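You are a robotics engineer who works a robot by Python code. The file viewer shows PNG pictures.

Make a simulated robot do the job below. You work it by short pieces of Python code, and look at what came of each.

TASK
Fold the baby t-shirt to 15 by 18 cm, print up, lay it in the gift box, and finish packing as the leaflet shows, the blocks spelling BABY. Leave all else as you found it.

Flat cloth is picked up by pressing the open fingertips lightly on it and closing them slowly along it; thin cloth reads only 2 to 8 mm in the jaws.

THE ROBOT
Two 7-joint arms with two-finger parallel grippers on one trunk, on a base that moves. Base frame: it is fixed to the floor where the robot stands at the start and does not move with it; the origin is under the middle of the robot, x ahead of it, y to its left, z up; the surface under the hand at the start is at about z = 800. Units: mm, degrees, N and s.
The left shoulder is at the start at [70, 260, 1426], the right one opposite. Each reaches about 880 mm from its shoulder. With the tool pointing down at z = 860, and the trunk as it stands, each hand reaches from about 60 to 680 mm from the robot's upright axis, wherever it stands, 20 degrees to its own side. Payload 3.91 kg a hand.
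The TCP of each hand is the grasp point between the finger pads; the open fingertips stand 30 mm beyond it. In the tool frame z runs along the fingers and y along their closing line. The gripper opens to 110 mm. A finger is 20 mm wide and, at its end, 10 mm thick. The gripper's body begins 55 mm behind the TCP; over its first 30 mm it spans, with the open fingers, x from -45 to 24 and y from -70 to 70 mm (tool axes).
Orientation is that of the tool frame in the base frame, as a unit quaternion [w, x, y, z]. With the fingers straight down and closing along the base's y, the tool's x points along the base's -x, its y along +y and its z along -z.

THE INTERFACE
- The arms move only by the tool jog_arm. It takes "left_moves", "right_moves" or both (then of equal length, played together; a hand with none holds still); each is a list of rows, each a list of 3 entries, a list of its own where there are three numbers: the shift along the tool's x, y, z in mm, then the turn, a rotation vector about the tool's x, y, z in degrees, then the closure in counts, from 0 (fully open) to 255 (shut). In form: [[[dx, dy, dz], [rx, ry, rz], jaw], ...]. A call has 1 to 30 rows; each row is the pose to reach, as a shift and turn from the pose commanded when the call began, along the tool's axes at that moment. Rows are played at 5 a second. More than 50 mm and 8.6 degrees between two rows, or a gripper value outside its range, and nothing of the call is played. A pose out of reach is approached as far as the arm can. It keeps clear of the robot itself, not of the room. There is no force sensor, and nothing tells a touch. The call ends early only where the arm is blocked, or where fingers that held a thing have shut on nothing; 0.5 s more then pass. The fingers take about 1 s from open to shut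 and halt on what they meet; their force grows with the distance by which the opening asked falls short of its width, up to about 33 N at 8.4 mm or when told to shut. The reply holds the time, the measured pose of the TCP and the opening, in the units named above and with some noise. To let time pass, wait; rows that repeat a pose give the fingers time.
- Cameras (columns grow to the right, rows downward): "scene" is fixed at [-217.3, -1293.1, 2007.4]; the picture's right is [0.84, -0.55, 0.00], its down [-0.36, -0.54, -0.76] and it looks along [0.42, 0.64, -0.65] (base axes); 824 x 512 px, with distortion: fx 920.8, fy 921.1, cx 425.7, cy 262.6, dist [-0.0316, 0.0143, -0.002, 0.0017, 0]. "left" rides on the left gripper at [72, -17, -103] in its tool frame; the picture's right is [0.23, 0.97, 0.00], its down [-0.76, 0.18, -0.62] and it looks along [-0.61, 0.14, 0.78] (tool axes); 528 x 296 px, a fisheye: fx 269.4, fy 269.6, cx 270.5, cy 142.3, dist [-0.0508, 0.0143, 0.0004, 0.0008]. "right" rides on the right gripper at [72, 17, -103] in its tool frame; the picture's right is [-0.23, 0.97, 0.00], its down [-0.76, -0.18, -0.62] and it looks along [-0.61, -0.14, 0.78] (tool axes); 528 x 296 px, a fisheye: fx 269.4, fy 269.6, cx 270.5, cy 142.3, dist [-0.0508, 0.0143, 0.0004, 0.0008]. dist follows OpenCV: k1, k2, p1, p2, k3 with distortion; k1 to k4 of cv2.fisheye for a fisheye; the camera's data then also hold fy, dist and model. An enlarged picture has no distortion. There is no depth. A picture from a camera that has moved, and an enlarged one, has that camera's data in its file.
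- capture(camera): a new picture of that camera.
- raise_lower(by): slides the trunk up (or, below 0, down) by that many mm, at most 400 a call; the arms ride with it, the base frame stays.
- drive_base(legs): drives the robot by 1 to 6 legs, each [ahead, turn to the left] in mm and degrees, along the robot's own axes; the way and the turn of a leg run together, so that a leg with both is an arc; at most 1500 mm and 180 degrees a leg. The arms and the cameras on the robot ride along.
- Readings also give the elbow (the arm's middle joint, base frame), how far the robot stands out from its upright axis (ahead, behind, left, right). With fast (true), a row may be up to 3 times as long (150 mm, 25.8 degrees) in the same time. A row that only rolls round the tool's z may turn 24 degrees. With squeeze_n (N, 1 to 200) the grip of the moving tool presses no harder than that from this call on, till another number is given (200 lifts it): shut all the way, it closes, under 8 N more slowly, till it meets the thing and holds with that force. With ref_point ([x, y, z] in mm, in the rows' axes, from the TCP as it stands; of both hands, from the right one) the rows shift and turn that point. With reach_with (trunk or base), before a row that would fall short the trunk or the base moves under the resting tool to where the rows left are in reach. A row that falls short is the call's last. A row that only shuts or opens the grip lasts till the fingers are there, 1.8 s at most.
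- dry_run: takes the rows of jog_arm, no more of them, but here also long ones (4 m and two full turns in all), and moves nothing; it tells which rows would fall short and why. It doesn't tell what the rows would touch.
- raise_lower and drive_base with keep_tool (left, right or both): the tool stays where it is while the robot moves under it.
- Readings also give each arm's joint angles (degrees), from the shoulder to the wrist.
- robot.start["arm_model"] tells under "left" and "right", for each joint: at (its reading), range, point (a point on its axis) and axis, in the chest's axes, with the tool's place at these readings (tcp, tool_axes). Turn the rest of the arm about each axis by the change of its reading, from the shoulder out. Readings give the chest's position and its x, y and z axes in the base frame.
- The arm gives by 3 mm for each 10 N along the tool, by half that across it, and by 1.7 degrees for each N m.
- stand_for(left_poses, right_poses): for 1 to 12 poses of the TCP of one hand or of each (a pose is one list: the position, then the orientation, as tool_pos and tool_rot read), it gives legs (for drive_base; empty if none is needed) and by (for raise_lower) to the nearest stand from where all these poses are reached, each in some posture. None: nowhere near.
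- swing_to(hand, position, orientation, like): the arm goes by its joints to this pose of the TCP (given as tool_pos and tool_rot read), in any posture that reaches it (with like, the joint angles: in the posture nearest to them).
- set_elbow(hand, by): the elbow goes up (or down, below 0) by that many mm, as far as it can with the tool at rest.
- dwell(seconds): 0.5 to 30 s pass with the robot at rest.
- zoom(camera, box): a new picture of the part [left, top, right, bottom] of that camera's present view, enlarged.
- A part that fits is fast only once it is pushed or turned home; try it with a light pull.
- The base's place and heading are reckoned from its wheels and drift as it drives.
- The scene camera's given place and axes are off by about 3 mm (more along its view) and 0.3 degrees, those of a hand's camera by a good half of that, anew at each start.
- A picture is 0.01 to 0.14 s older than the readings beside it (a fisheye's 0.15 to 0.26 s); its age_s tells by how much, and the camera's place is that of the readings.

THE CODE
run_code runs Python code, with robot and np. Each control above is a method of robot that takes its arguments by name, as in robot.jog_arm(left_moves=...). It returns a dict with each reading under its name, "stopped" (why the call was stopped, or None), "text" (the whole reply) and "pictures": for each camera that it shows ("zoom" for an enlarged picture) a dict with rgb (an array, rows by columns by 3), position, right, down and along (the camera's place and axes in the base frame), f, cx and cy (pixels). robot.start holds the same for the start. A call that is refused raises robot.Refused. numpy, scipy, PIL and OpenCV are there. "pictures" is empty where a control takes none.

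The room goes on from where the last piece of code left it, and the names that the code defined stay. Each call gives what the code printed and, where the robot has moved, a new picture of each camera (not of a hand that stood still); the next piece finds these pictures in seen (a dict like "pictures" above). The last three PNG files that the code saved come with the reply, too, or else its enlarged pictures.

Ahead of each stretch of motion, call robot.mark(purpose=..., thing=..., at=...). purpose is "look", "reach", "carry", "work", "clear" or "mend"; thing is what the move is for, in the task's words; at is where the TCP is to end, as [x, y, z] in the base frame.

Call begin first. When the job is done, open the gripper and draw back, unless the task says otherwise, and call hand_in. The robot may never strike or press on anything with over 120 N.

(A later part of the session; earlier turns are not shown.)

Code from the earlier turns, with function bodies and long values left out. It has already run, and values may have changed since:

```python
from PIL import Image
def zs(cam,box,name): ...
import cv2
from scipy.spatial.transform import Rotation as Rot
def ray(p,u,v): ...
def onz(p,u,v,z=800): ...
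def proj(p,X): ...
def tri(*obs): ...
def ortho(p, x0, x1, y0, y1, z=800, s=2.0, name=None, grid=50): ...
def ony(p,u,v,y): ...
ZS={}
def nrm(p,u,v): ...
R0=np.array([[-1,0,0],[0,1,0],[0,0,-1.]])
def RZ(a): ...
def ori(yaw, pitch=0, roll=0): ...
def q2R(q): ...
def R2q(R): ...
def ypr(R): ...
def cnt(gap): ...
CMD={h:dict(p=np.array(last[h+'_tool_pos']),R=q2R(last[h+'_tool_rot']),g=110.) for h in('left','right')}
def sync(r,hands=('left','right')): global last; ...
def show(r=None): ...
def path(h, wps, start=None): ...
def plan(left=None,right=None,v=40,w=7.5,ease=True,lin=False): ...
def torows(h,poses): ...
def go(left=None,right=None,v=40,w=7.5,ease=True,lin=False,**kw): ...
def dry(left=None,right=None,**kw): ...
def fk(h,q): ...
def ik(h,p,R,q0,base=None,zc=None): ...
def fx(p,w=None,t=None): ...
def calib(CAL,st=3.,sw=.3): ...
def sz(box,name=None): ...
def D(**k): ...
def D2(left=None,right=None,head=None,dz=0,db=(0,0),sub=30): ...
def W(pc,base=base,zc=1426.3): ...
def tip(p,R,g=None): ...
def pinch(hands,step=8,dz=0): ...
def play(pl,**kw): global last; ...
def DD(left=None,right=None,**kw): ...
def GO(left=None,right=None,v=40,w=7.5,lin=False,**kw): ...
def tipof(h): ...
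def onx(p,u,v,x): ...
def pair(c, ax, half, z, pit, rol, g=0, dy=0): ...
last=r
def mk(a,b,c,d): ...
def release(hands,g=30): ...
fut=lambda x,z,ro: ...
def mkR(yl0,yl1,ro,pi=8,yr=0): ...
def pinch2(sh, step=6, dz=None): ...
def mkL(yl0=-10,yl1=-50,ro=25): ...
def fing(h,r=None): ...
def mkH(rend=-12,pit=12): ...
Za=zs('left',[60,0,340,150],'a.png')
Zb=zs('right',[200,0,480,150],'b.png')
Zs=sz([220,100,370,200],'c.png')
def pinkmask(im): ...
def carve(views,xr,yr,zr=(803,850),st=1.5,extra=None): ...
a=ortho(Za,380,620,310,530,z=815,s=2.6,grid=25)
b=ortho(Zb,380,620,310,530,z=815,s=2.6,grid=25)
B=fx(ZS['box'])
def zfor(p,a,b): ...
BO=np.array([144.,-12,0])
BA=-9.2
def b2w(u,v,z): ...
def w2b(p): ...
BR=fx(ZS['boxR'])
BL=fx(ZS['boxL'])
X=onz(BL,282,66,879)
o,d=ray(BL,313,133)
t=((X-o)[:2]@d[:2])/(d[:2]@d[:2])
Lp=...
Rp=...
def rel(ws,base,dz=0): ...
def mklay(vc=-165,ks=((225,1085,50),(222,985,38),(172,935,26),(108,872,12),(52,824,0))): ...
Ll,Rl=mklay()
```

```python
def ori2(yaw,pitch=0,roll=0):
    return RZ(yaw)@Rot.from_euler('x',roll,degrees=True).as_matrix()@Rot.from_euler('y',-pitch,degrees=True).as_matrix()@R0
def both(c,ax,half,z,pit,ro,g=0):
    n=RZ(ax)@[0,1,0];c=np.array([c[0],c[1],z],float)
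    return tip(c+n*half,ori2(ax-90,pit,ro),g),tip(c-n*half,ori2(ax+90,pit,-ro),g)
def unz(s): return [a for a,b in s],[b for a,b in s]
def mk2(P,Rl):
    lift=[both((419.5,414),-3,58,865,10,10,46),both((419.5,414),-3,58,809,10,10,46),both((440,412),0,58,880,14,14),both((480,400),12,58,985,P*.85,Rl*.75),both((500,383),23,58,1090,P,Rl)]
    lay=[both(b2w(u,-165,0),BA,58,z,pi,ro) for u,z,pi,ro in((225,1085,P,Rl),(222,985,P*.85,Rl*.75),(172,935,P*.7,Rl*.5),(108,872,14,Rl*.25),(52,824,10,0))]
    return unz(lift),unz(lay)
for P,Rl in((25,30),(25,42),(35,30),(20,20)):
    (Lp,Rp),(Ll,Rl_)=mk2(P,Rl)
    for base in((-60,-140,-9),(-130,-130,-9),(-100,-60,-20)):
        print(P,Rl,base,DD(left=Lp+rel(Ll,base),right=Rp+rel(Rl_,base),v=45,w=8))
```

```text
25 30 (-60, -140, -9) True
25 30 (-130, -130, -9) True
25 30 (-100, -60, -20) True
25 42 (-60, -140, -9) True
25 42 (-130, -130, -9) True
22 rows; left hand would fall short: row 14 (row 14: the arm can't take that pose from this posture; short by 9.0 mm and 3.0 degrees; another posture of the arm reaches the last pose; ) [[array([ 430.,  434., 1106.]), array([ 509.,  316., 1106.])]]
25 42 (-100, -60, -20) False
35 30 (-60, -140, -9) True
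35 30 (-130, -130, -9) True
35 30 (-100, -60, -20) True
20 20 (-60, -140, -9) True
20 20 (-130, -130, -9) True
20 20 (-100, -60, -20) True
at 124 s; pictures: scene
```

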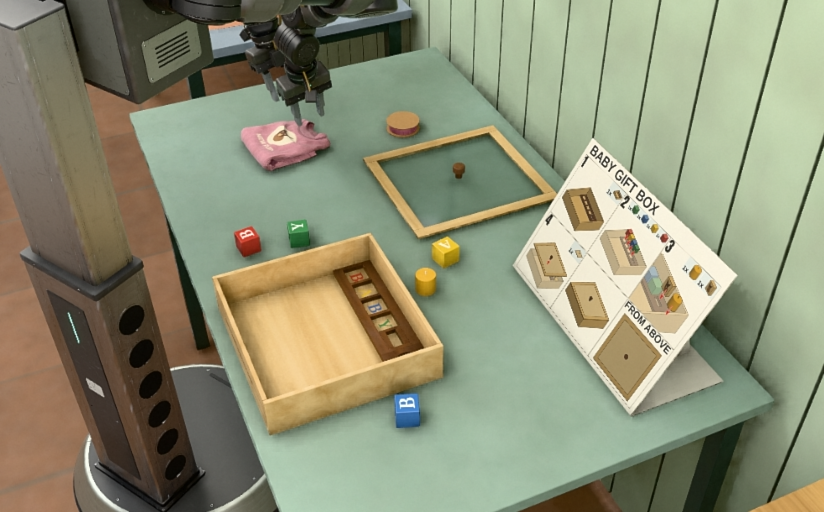

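```python
def mk2(P,Rl,P0=15):
    lift=[both((420,414),-3,58,868,P0,10,46),both((419.5,414),-3,58,809,P0,10,46),both((440,412),0,58,880,P0,14),both((480,400),12,58,985,P,Rl*.9),both((495,381),23,58,1090,P,Rl)]
    lay=[both(b2w(u,-165,0),BA,58,z,pi,ro) for u,z,pi,ro in((225,1085,P,Rl),(222,985,P,Rl*.9),(172,935,P,Rl*.7),(108,872,P0,Rl*.35),(52,824,P0,0))]
    return unz(lift),unz(lay)
for P,Rl in((16,20),(18,22)):
    (Lp,Rp),(Ll,Rl_)=mk2(P,Rl)
    for base in((-60,-140,-9),(-40,-100,-15),(-60,-60,-20)):
        print(P,Rl,base,DD(left=Lp+rel(Ll,base),right=Rp+rel(Rl_,base),v=45,w=8))
robot.mark(purpose='reach',thing='folded baby t-shirt',at=[418,480,897])
GO(left=Lp[:1],right=Rp[:1],v=30); show()
Za=zs('left',[170,0,370,170],'a.png')
Zb=zs('right',[170,0,370,170],'b.png')
a=ortho(Za,370,490,410,520,z=822,s=4,grid=20);b=ortho(Zb,370,490,320,430,z=822,s=4,grid=20);Image.fromarray(np.hstack([a,b])).save('c.png')
```

```text
16 20 (-60, -140, -9) True
16 20 (-40, -100, -15) True
16 20 (-60, -60, -20) True
18 22 (-60, -140, -9) True
18 22 (-40, -100, -15) True
18 22 (-60, -60, -20) True
left [417.7 479.  896.9] ypr [-95.6  14.8  10.6] gap 46.0 q [66.5, 26.0, -113.9, 93.9, -38.6, -16.9, 31.8] elb [261.0, 714.0, 1275.0]
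right [411.7 349.1 896.3] ypr [ 89.8  14.7 -10.4] gap 45.3 q [63.3, 2.2, -116.4, 95.3, -53.3, -44.5, 110.6] elb [528.0, 124.0, 1244.0]
t 125.3 base [60.6, 193.5, 23.3] chest [61.0, 193.1, 1427.1] stopped None
at 125 s; pictures: scene, right, left, a.png, b.png, c.png
```

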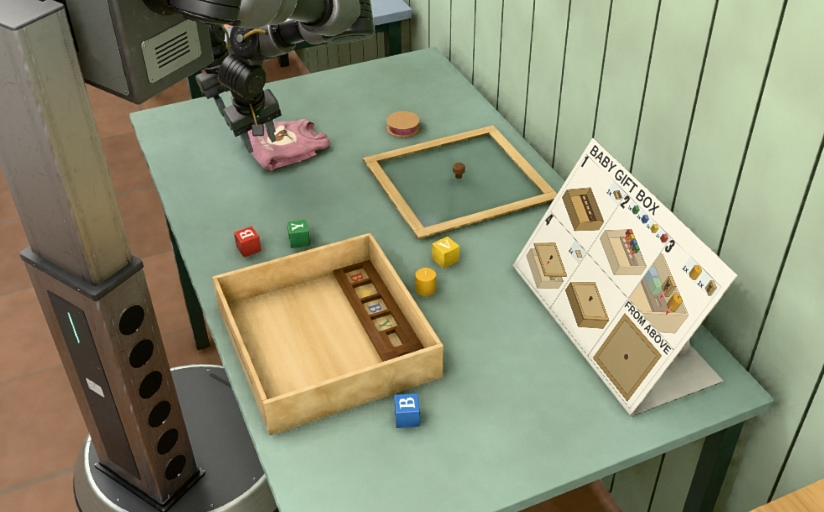

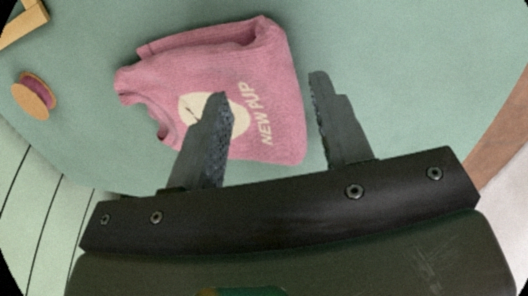

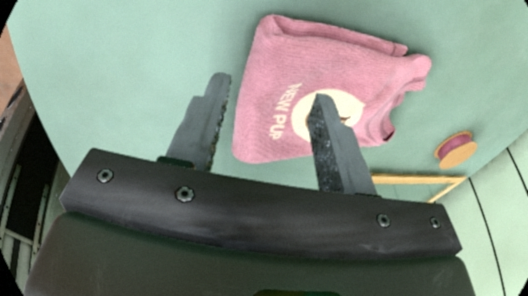

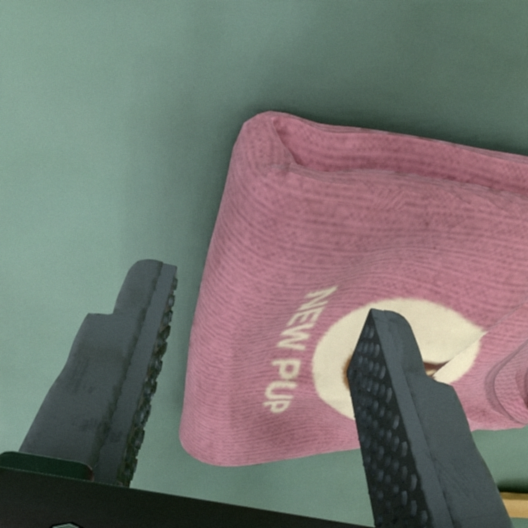

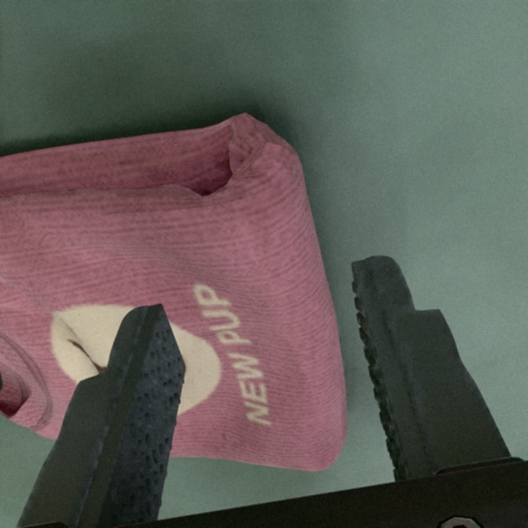

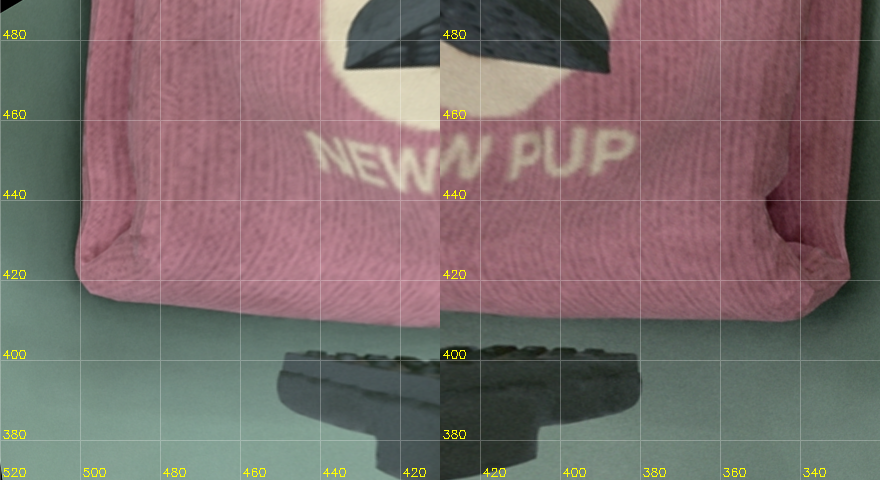

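```python
robot.mark(purpose='reach',thing='folded baby t-shirt',at=[412,480,838])
a,b=both((414.5,414),-2,58,809.5,15,10,46)
GO(left=[a],right=[b],v=14); show(); print(CMD['left']['p'],CMD['right']['p'])
pinch2({'left':(12,0,0.5),'right':(12,0,0.5)}); show(); print(CMD['left']['p'],CMD['right']['p'])
Za=zs('left',[170,0,400,170],'a.png')
Zb=zs('right',[140,0,370,170],'b.png')
Zs=sz([220,100,350,190],'c.png')
```

```text
left [412.5 479.3 838.8] ypr [-94.7  14.8  10.5] gap 46.0 q [59.9, 23.7, -114.7, 84.0, -32.8, -15.4, 25.8] elb [252.0, 694.0, 1237.0]
right [407.7 348.5 838.6] ypr [ 90.7  14.6 -10.6] gap 45.3 q [58.2, 1.0, -121.6, 85.5, -41.0, -42.9, 99.5] elb [508.0, 122.0, 1214.0]
t 126.9 base [60.6, 193.5, 23.3] chest [61.0, 192.7, 1427.7] stopped None
[411.8 479.9 838. ] [407.2 348.5 838. ]
left [422.9 478.9 840.1] ypr [-94.6  14.7  10.3] gap 6.9 q [60.2, 22.6, -114.2, 82.1, -33.7, -14.1, 25.8] elb [258.0, 689.0, 1238.0]
right [418.8 348.5 839.1] ypr [ 90.7  15.  -10.4] gap 6.9 q [58.8, 1.8, -121.4, 84.9, -39.9, -41.5, 97.9] elb [512.0, 118.0, 1217.0]
t 128.6 base [60.6, 193.5, 23.3] chest [60.3, 192.5, 1427.6] stopped None
[423.8 479.9 838.5] [419.2 348.5 838.5]
at 129 s; pictures: scene, right, left, a.png, b.png, c.png
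```

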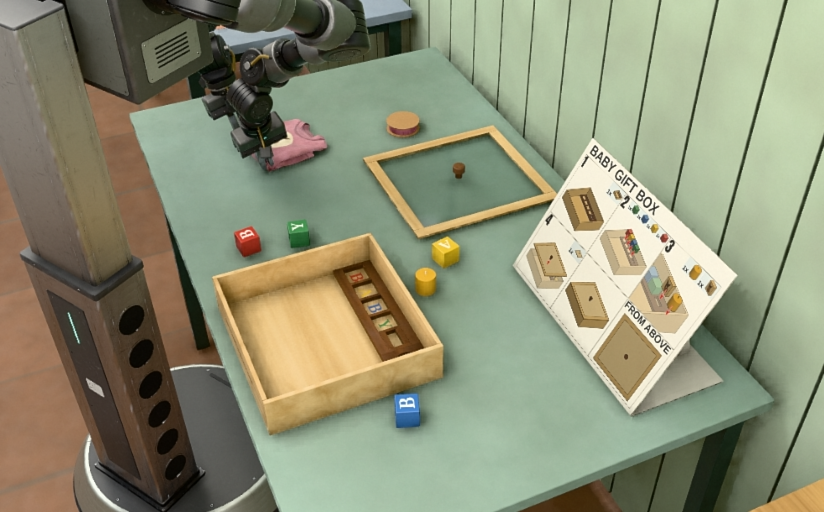

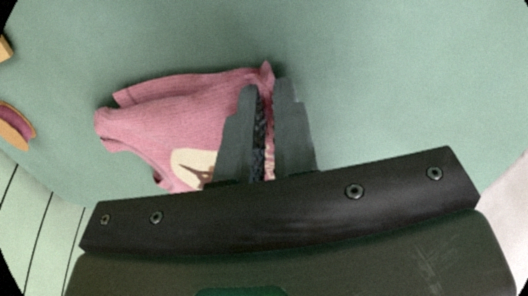

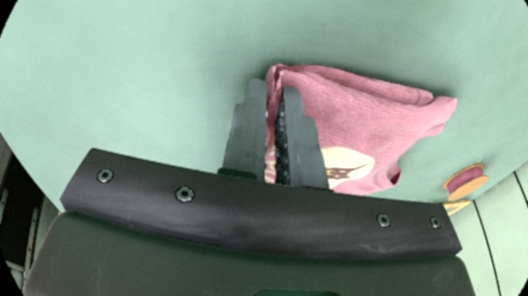

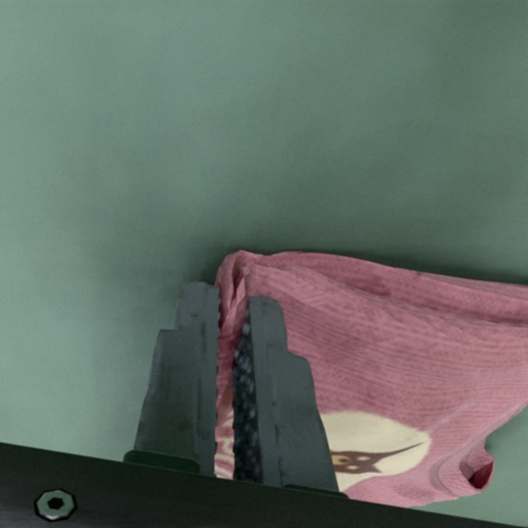

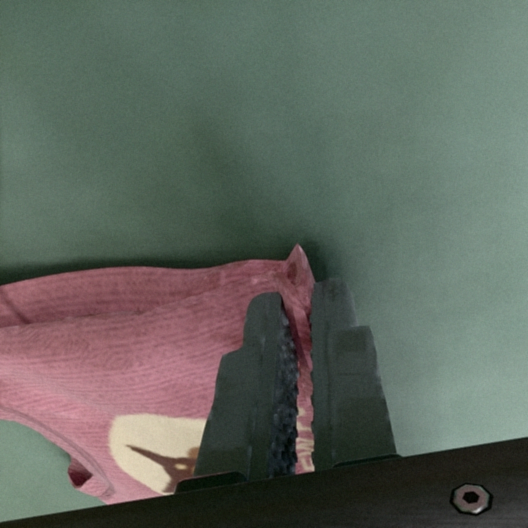

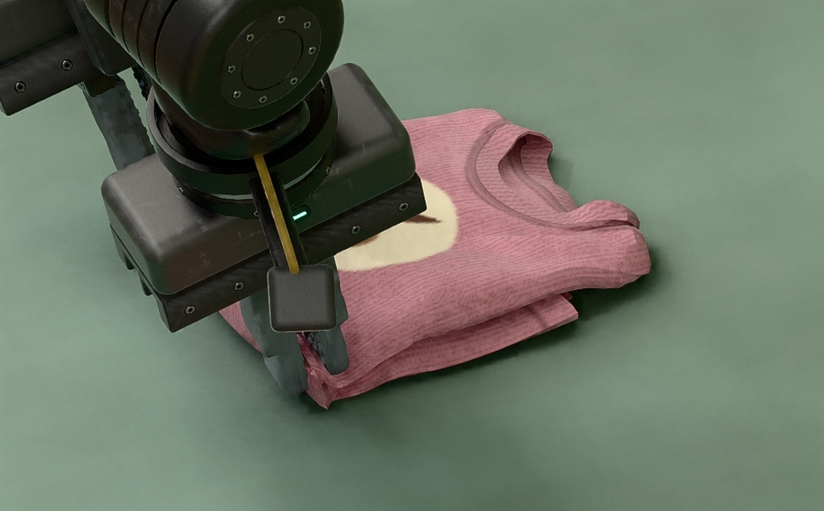

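```python
robot.mark(purpose='carry',thing='folded baby t-shirt to the gift box',at=[462,437,1117])
L,Rr=unz([both((432,414),-2,58,835,15,11),both((458,410),2,58,900,15,15),both((487,398),12,58,990,16,19),both((495,381),23,58,1085,16,20)])
GO(left=L,right=Rr,v=22,w=4); show()
Za=zs('left',[130,0,410,60],'a.png')
Zb=zs('right',[130,0,410,60],'b.png')
Zs=sz([220,20,380,170],'c.png')
```

```text
left [ 460.5  437.5 1111.9] ypr [-72.8  15.   20.8] gap 6.0 q [87.5, 20.9, -102.8, 121.8, -65.2, -30.7, 92.3] elb [316.0, 700.0, 1403.9]
right [ 511.8  316.1 1112. ] ypr [118.5  15.2 -20.9] gap 6.4 q [92.4, 18.5, -109.8, 121.8, -58.8, -30.1, 94.5] elb [602.0, 40.0, 1432.0]
t 132.1 base [60.6, 193.5, 23.3] chest [61.3, 192.6, 1426.7] stopped None
at 133 s; pictures: scene, right, left, a.png, b.png, c.png
```

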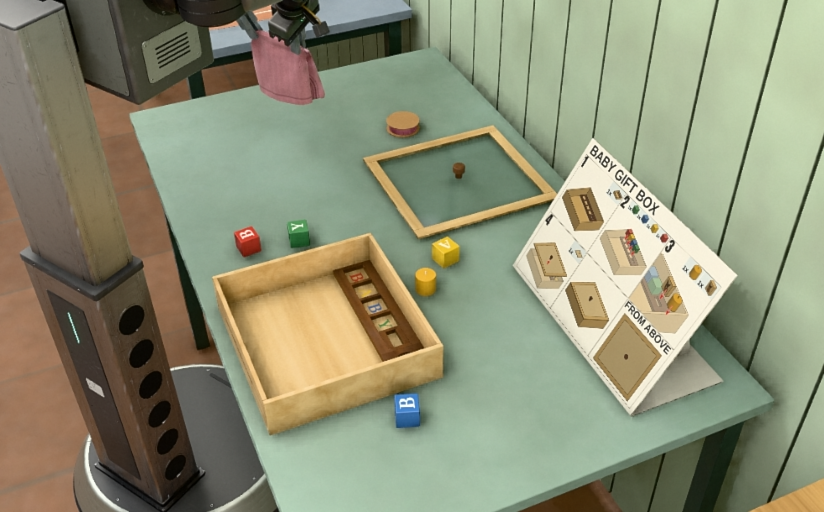

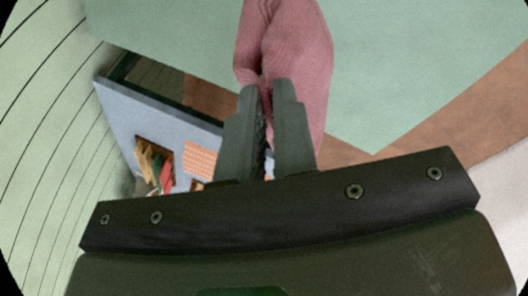

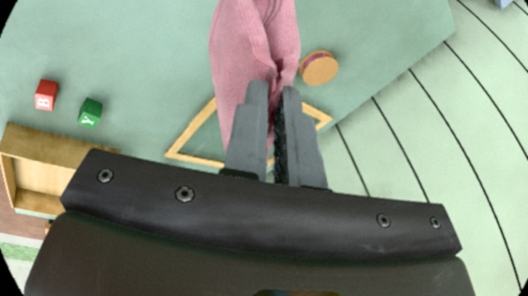

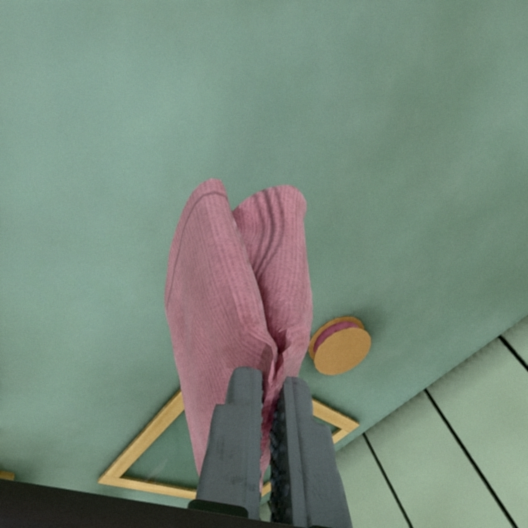

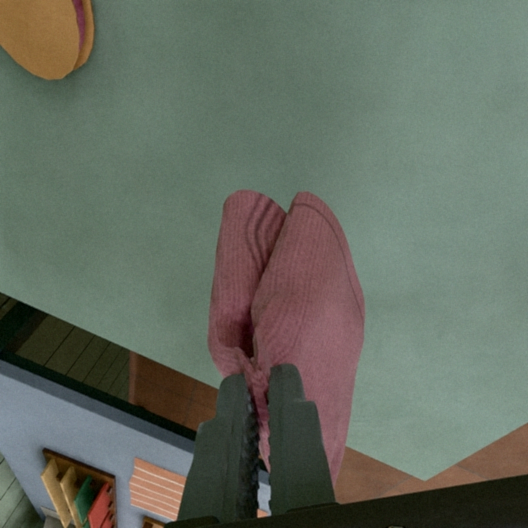

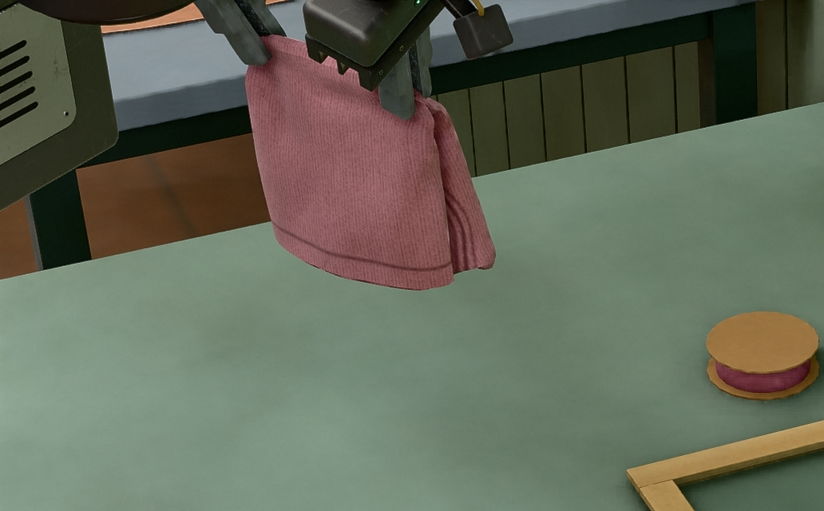

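```python
print('hem',tri((Zb,305,193),(Zs,452,283)),'shoulder',tri((Zb,235,193),(Zs,492,266)),tipof('right'))
robot.mark(purpose='carry',thing='folded baby t-shirt to the gift box',at=[410,-125,1112])
r=robot.drive_base(legs=[[-130,58],[-205,0],[0,-90.5]]); sync(r); show()
```

```text
hem (array([534.9, 321.7, 953.4]), [0.8, 0.8]) shoulder (array([573.9, 337.9, 945.7]), [2.1, 2.1]) [ 517.7  327.6 1085. ]
left [ 427.8 -112.1 1111.7] ypr [-104.1   15.    20.6] gap 4.6 q [87.5, 20.8, -102.7, 121.8, -65.3, -30.7, 92.3] elb [442.0, 187.0, 1404.0]
right [ 408.9 -242.6 1111.9] ypr [ 86.9  14.9 -20.8] gap 6.2 q [92.4, 18.4, -109.8, 121.7, -59.2, -30.0, 94.7] elb [342.0, -524.0, 1432.0]
t 141.1 base [-42.2, -111.7, -8.1] chest [-40.2, -112.3, 1426.7] stopped None
at 141 s; pictures: scene, right, left
```

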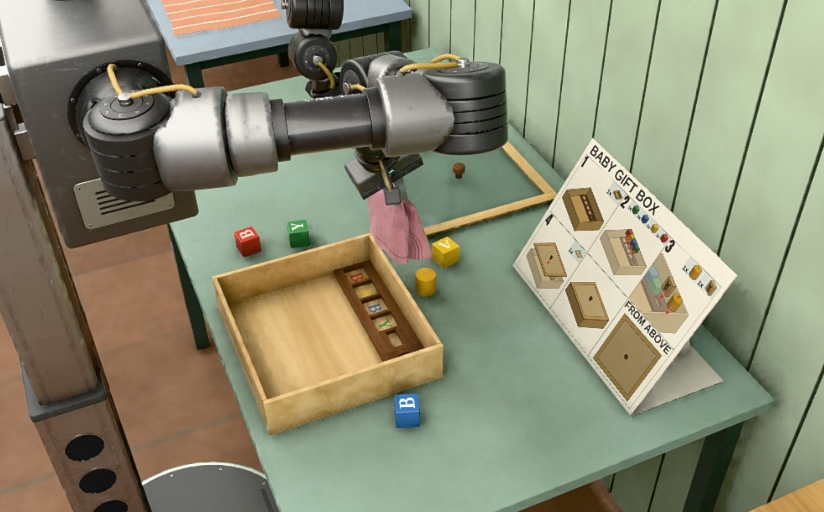

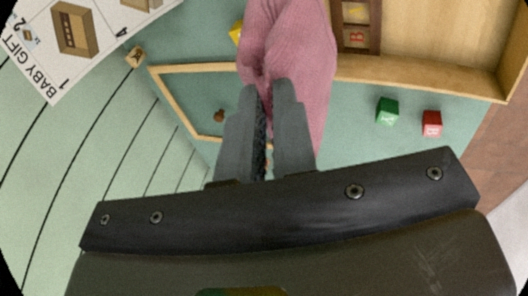

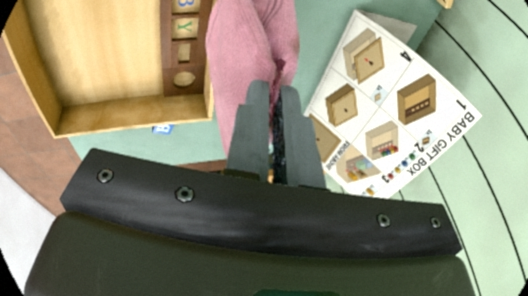

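```python
Za=robot.zoom(camera='left',box=[0,0,230,140])['pictures']['zoom']
Zb=robot.zoom(camera='right',box=[300,0,528,130])['pictures']['zoom']
Zs=sz([340,170,460,280],'c.png')
a=ortho(Za,60,500,-420,30,z=879,s=2,grid=50,name='a.png');b=ortho(Zb,60,500,-420,30,z=879,s=2,grid=50,name='b.png')
```

```text
at 141 s; pictures: c.png, a.png, b.png
```

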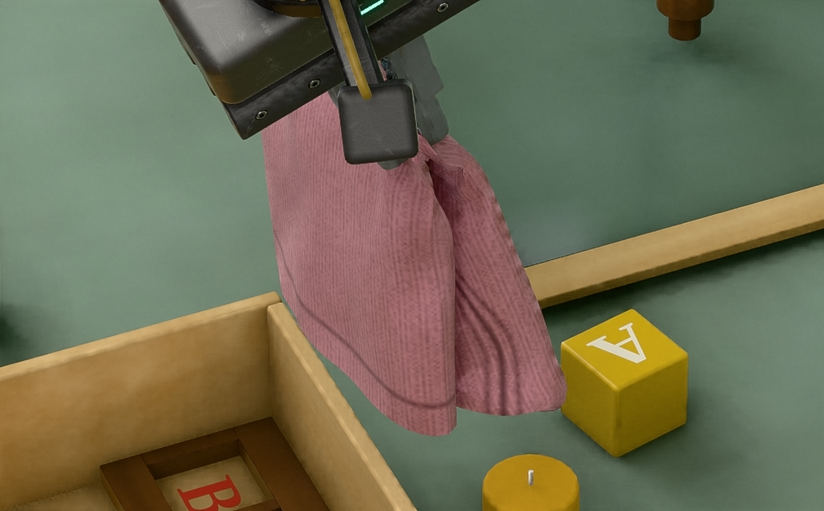

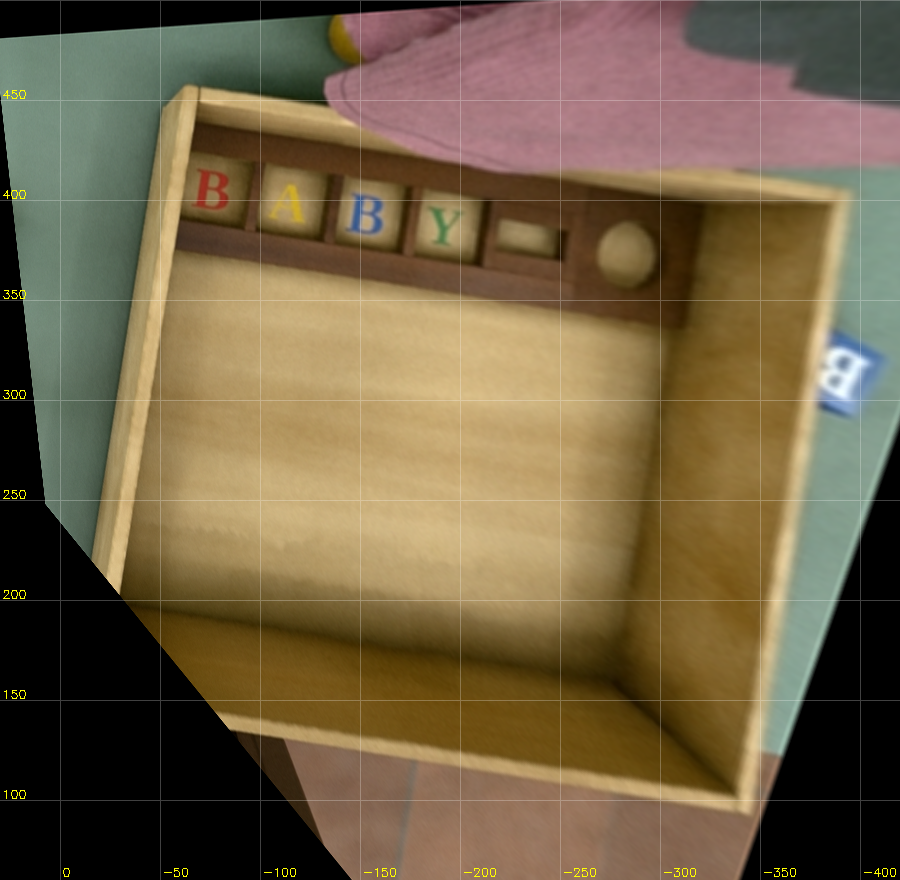

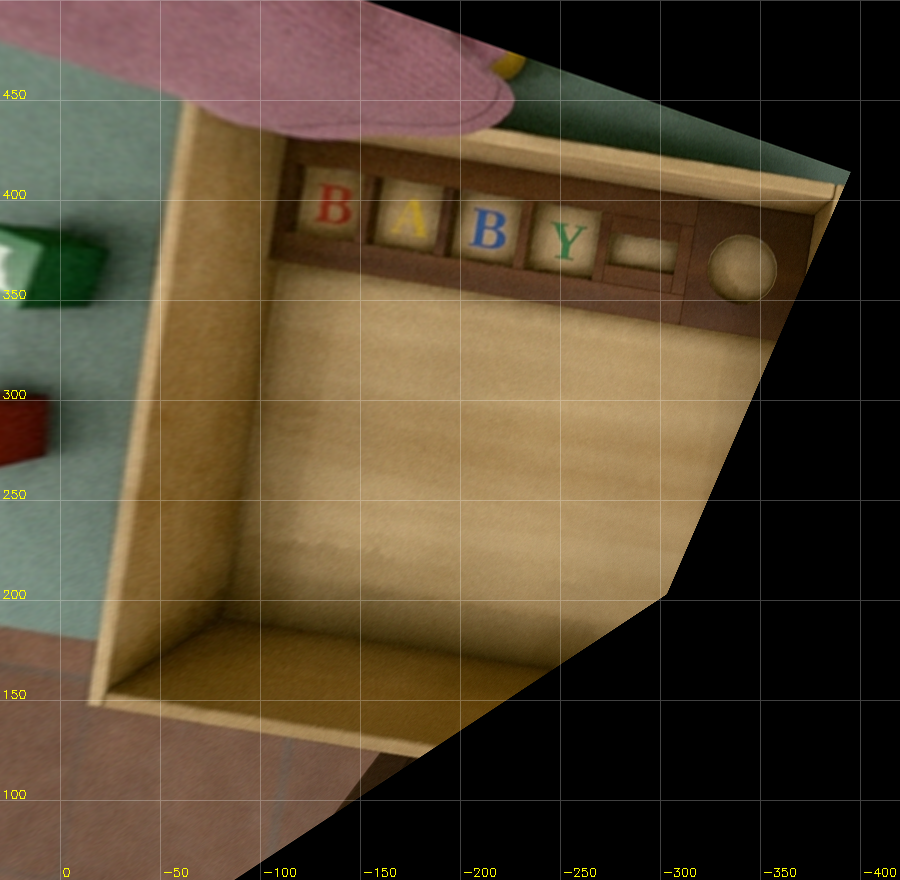

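```python
BO=np.array([147.,-14,0])
Ll,Rl_=unz([both(b2w(u,-166,0),BA,58,z,pi,ro) for u,z,pi,ro in((215,1055,16,20),(184,978,16,19),(166,938,16,15),(112,878,15,9),(62,834,15,3),(52,823,15,1))])
robot.mark(purpose='carry',thing='folded baby t-shirt into the gift box',at=[float(x) for x in Ll[-1][0].round()])
GO(left=Ll,right=Rl_,v=20,w=4); show()
Za=zs('left',[150,0,450,190],'a.png')
Zb=zs('right',[90,0,390,190],'b.png')
Zs=sz([200,230,400,400],'c.png')
```

```text
left [ 181.5 -121.9  853.1] ypr [-99.8  14.9   1.4] gap 4.4 q [51.7, 8.7, -122.8, 106.6, -40.8, -48.0, 79.8] elb [354.0, 125.0, 1180.0]
right [ 160.3 -251.8  852.8] ypr [81.1 15.  -1.2] gap 6.2 q [49.1, 25.0, -121.7, 113.6, -32.0, -49.8, 64.8] elb [225.9, -552.0, 1183.0]
t 146.0 base [-42.2, -111.7, -8.1] chest [-40.6, -113.1, 1427.4] stopped None
at 146 s; pictures: scene, right, left, a.png, b.png, c.png
```

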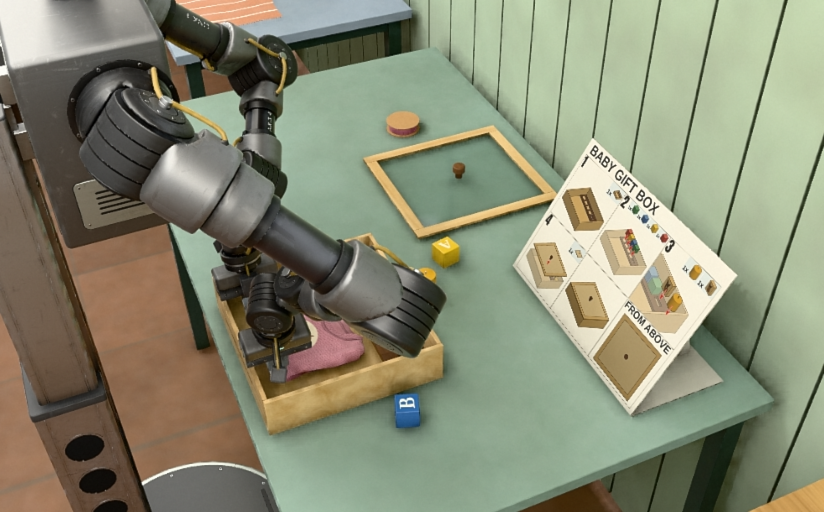

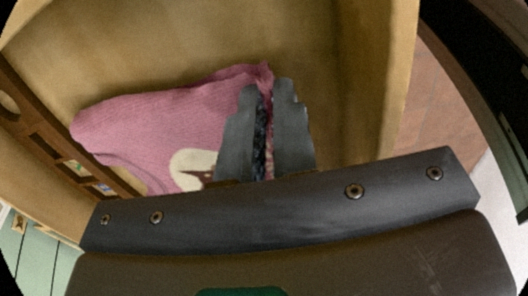

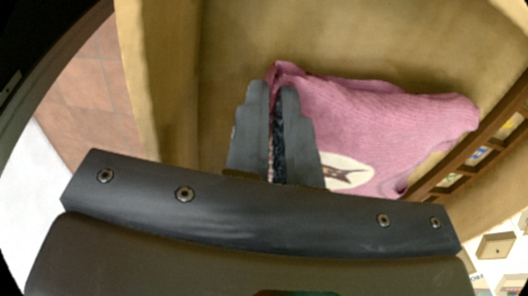

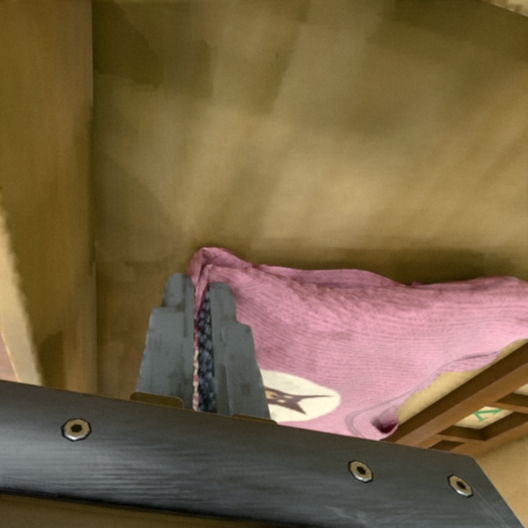

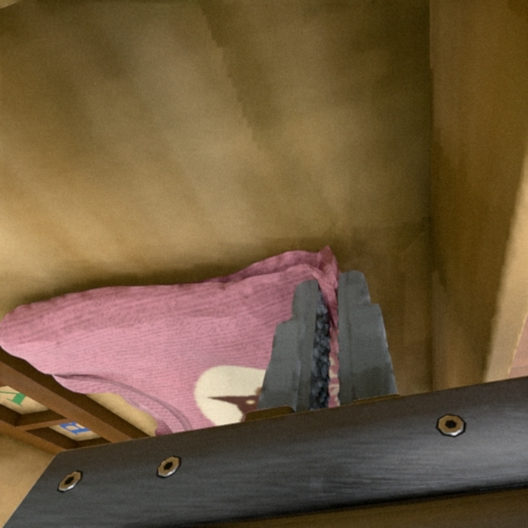

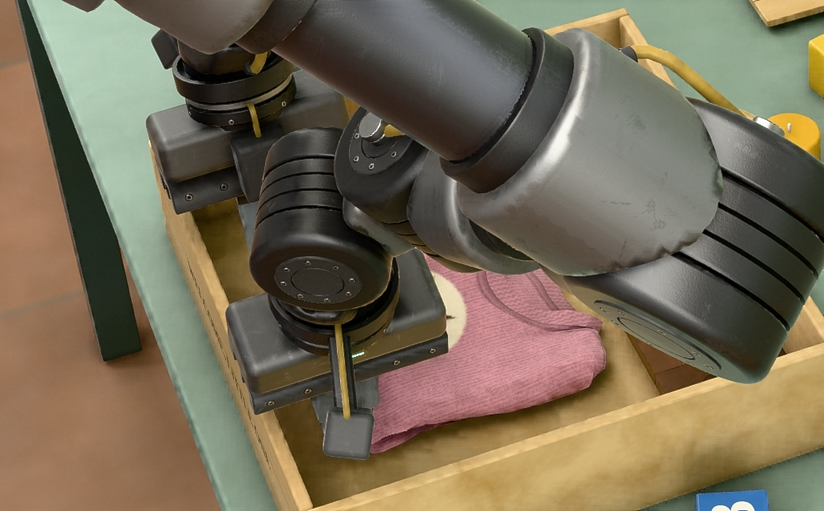

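```python
def bortho(p,u0,u1,v0,v1,z,s=3,grid=25,name=None):
    q=dict(p);Rm=RZ(BA).T
    for k in('right','down','along'): q[k]=Rm@np.array(p[k])
    q['position']=Rm@(np.array(p['position'])-BO)
    return ortho(q,u0,u1,v0,v1,z=z,s=s,grid=grid,name=name)
robot.mark(purpose='clear',thing='folded baby t-shirt',at=[250,-110,950])
L,Rr=unz([both(b2w(u,-166,0),BA,58,z,15,ro,g) for u,z,ro,g in((50,821,1,0),(45,821,0,18),(43,823,0,22))])
GO(left=L,right=Rr,v=4,w=4)
L,Rr=unz([both(b2w(u,-166,0),BA,hf,z,pi,ro,g) for u,hf,z,pi,ro,g in((44,59,850,15,0,22),(55,64,890,13,2,26),(115,75,925,8,5,70))])
GO(left=L,right=Rr,v=25); show()
Za=zs('left',[110,0,430,170],'a.png')
Zb=zs('right',[110,0,430,170],'b.png')
a=bortho(Za,0,250,-270,-60,818,s=2.6);b=bortho(Zb,0,250,-270,-60,818,s=2.6);Image.fromarray(np.hstack([a,b])).save('c.png')
```

```text
left [ 244.1 -117.3  954.7] ypr [-100.     7.7    4.9] gap 69.7 q [67.6, 2.5, -116.7, 118.8, -70.4, -40.4, 112.6] elb [406.0, 73.9, 1269.0]
right [ 218.7 -274.4  955.3] ypr [81.5  7.9 -4.7] gap 70.4 q [68.6, 16.5, -120.7, 127.6, -64.6, -45.5, 106.0] elb [315.0, -510.0, 1276.0]
t 149.1 base [-42.3, -111.7, -8.1] chest [-40.5, -112.7, 1426.6] stopped None
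at 149 s; pictures: scene, right, left, a.png, b.png, c.png
```

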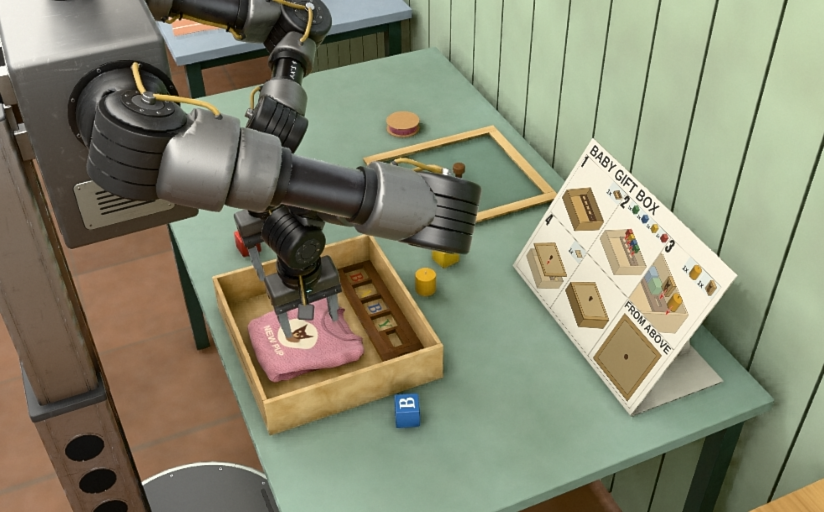

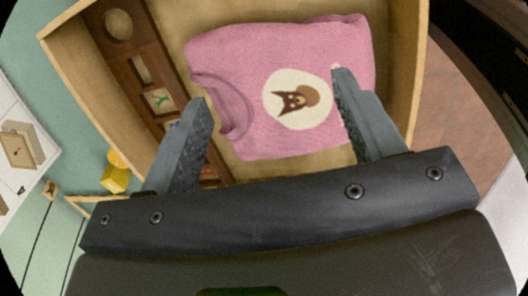

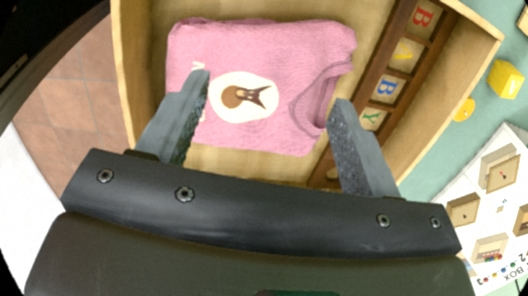

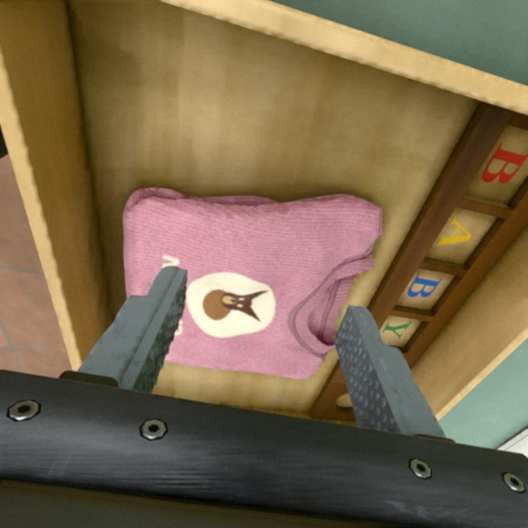

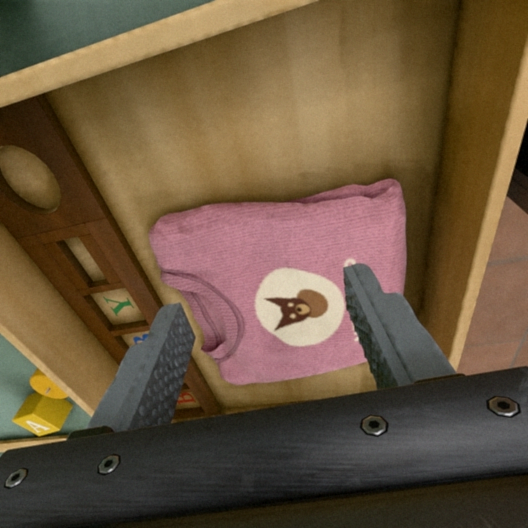

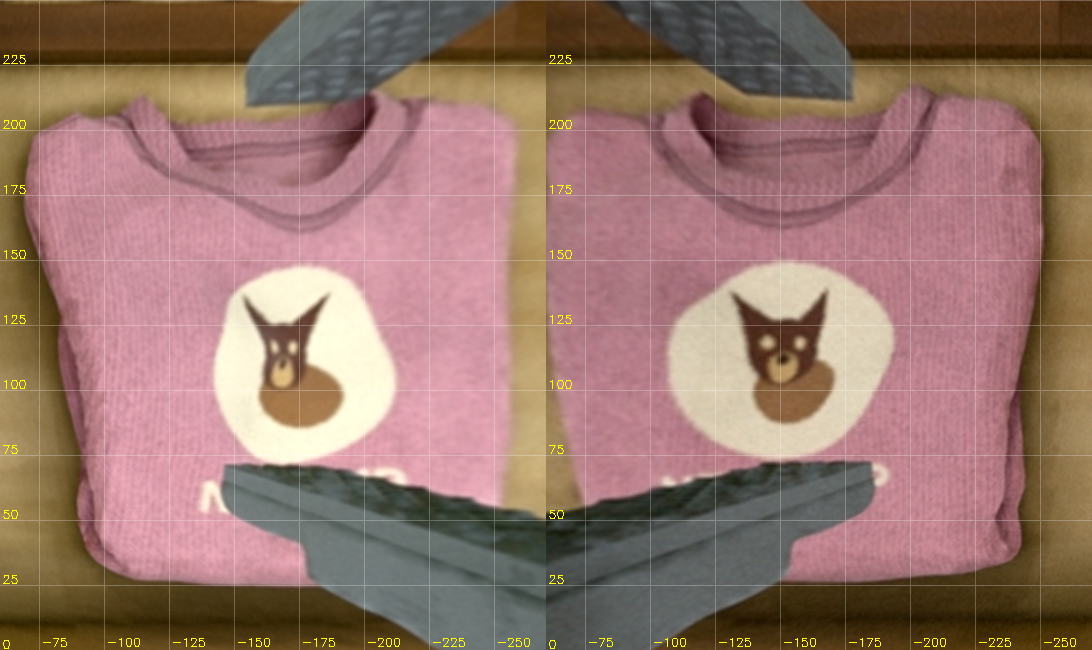

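```python
Za2=zs('left',[340,0,450,140],'a.png')
Zb2=zs('right',[100,10,220,140],'b.png')
Zs=sz([235,290,385,395],'c.png')
print(w2b(Za['position']),w2b(Zb['position']))
for n,a,b in(('nose',(229,300),(301,311)),('ear1',(268,291),(276,329)),('ear2',(259,320),(272,297))): 
    X,e=tri((Za,*a),(Zb,*b));print(n,w2b(X),e)
```

```text
[  87.1   -0.3 1045. ] [  88.4 -330.5 1046.5]
nose [ 107.3 -159.3  831. ] [1.5, 1.5]
ear1 [ 133.3 -144.5  832. ] [0.6, 0.6]
ear2 [ 131.6 -175.9  829.5] [2.0, 2.0]
at 149 s; pictures: a.png, b.png, c.png
```

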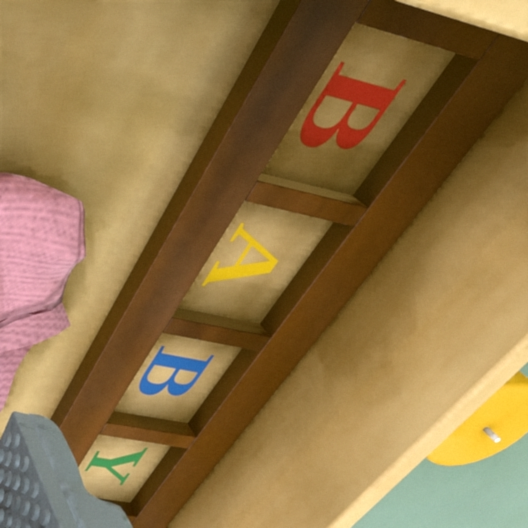

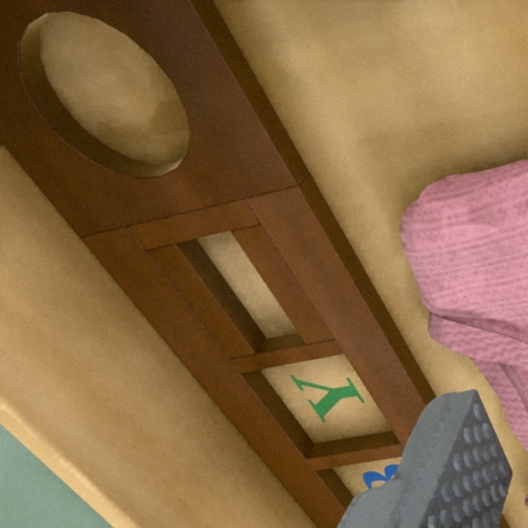

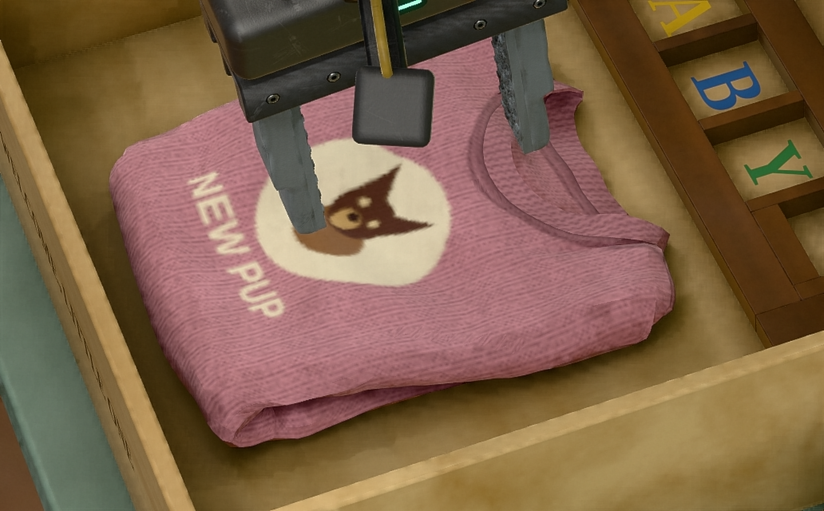

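```python
for a,b in(((98,451),(363,402)),((86,470),(349,378)),((146,449),(325,421)),((123,484),(292,375))):
    X,e=tri((Za2,*a),(Zb2,*b));print(w2b(X),e)
for a,b in(((188,448),(307,459)),((101,434),(401,443))):
    X,e=tri((Za2,*a),(Zb2,*b));print('tray top',w2b(X),e)
```

```text
[ 261.1 -174.4  809.2] [0.3, 0.3]
[ 260.8 -185.7  809.2] [0.0, 0.0]
[ 281.2 -168.8  809.7] [0.1, 0.1]
[ 282.4 -190.8  808.9] [0.3, 0.3]
tray top [ 291.9 -158.7  818.6] [0.0, 0.0]
tray top [ 250.7 -158.9  818. ] [0.1, 0.1]
at 149 s; pictures: none, as the robot has not moved
```

```python
def bp(h,u,v,z,pit=0,ro=0,g=None,dy=0):
    s=1 if h=='left' else -1
    return tip(b2w(u,v,z),ori2(BA-90*s+dy,pit,ro*s),g)
robot.mark(purpose='mend',thing='folded baby t-shirt (press the spread sides back in)',at=[float(x) for x in b2w(172,-87,842).round()])
GO(left=[bp('left',165,-58,885,3,1,34),bp('left',172,-54,850,2,0,32),bp('left',172,-54,812,2,0,32)],right=[bp('right',165,-266,885,3,1,34),bp('right',172,-270,850,2,0,32),bp('right',172,-270,812,2,0,32)],v=24)
GO(left=[bp('left',172,-87,812,2,0,32)],right=[bp('right',172,-242,812,2,0,32)],v=7); show()
Za=zs('left',[110,0,430,190],'a.png')
Zb=zs('right',[110,0,430,190],'b.png')
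Zs=sz([235,290,385,395],'c.png')
```

```text
left [ 303.2 -126.6  841.8] ypr [-99.2   2.2  -0.1] gap 31.5 q [58.9, 3.0, -117.6, 86.7, -56.4, -29.0, 81.1] elb [379.0, 81.0, 1219.0]
right [ 277.8 -282.3  842. ] ypr [80.9  2.  -0. ] gap 31.5 q [60.0, 15.4, -119.5, 95.9, -52.2, -31.9, 77.4] elb [291.0, -499.0, 1228.0]
t 152.9 base [-42.2, -111.7, -8.1] chest [-40.4, -112.9, 1426.8] stopped None
at 153 s; pictures: scene, right, left, a.png, b.png, c.png
```

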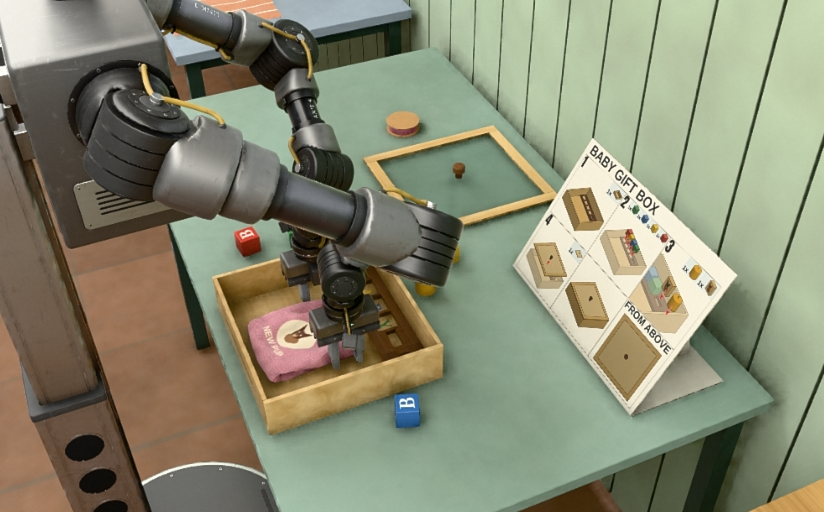

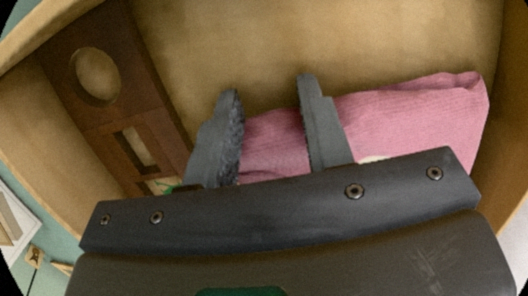

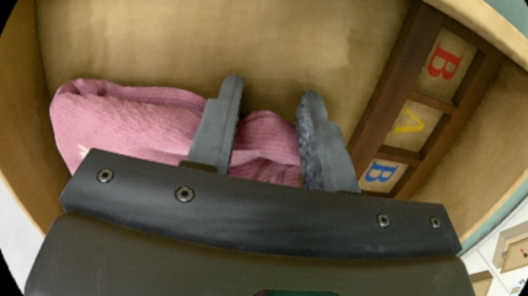

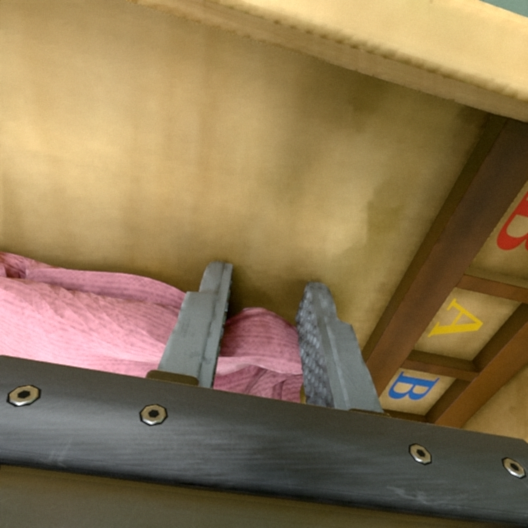

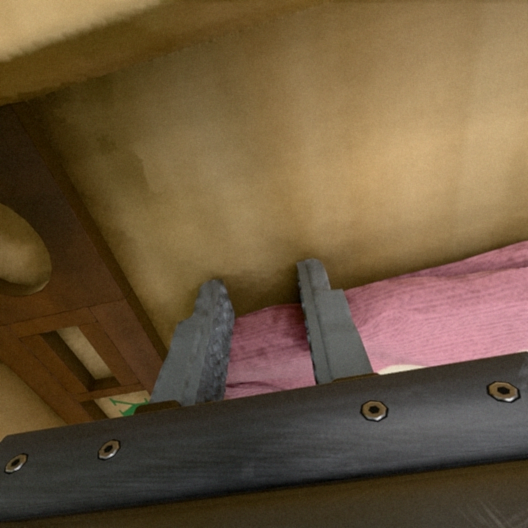

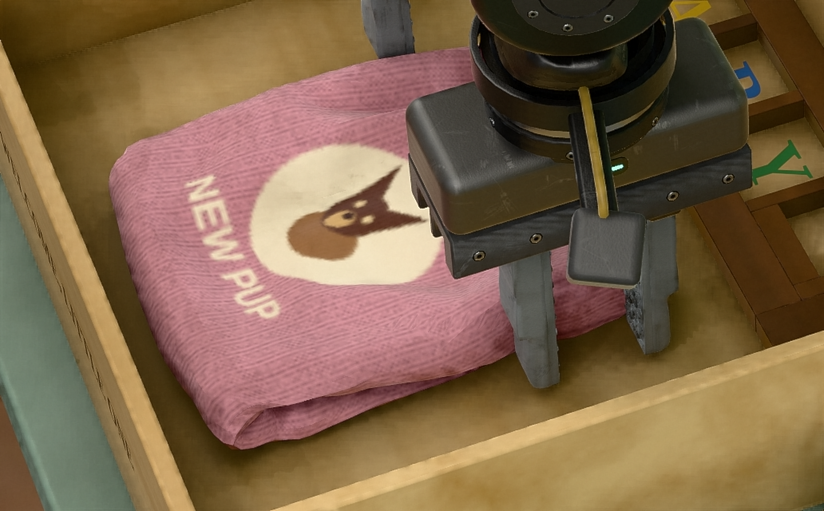

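```python
robot.mark(purpose='clear',thing='folded baby t-shirt',at=[float(x) for x in b2w(135,-75,960).round()])
GO(left=[bp('left',172,-72,818,2,0,32),bp('left',168,-66,865,3,1,40),bp('left',135,-82,930,6,4,84)],right=[bp('right',172,-257,818,2,0,32),bp('right',168,-263,865,3,1,40),bp('right',135,-248,930,6,4,84)],v=22); show()
Za=robot.zoom(camera='left',box=[110,0,430,170])['pictures']['zoom']
Zb=robot.zoom(camera='right',box=[110,0,430,170])['pictures']['zoom']
Zs=sz([235,290,385,395],'b.png')
a=bortho(Za,0,250,-270,-60,820,s=2.6);b=bortho(Zb,0,250,-270,-60,820,s=2.6);Image.fromarray(np.hstack([a,b])).save('c.png')
```

```text
left [ 265.5 -113.2  959.4] ypr [-99.5   6.    4.1] gap 84.0 q [69.3, 4.1, -115.3, 116.9, -70.4, -36.3, 109.7] elb [413.0, 83.0, 1281.0]
right [ 238.2 -283.6  959.8] ypr [81.3  5.8 -4. ] gap 83.7 q [70.5, 17.3, -119.3, 125.5, -65.6, -40.7, 104.2] elb [318.0, -516.0, 1290.0]
t 155.3 base [-42.2, -111.7, -8.1] chest [-40.5, -113.0, 1427.3] stopped None
at 155 s; pictures: scene, right, left, b.png, c.png
```

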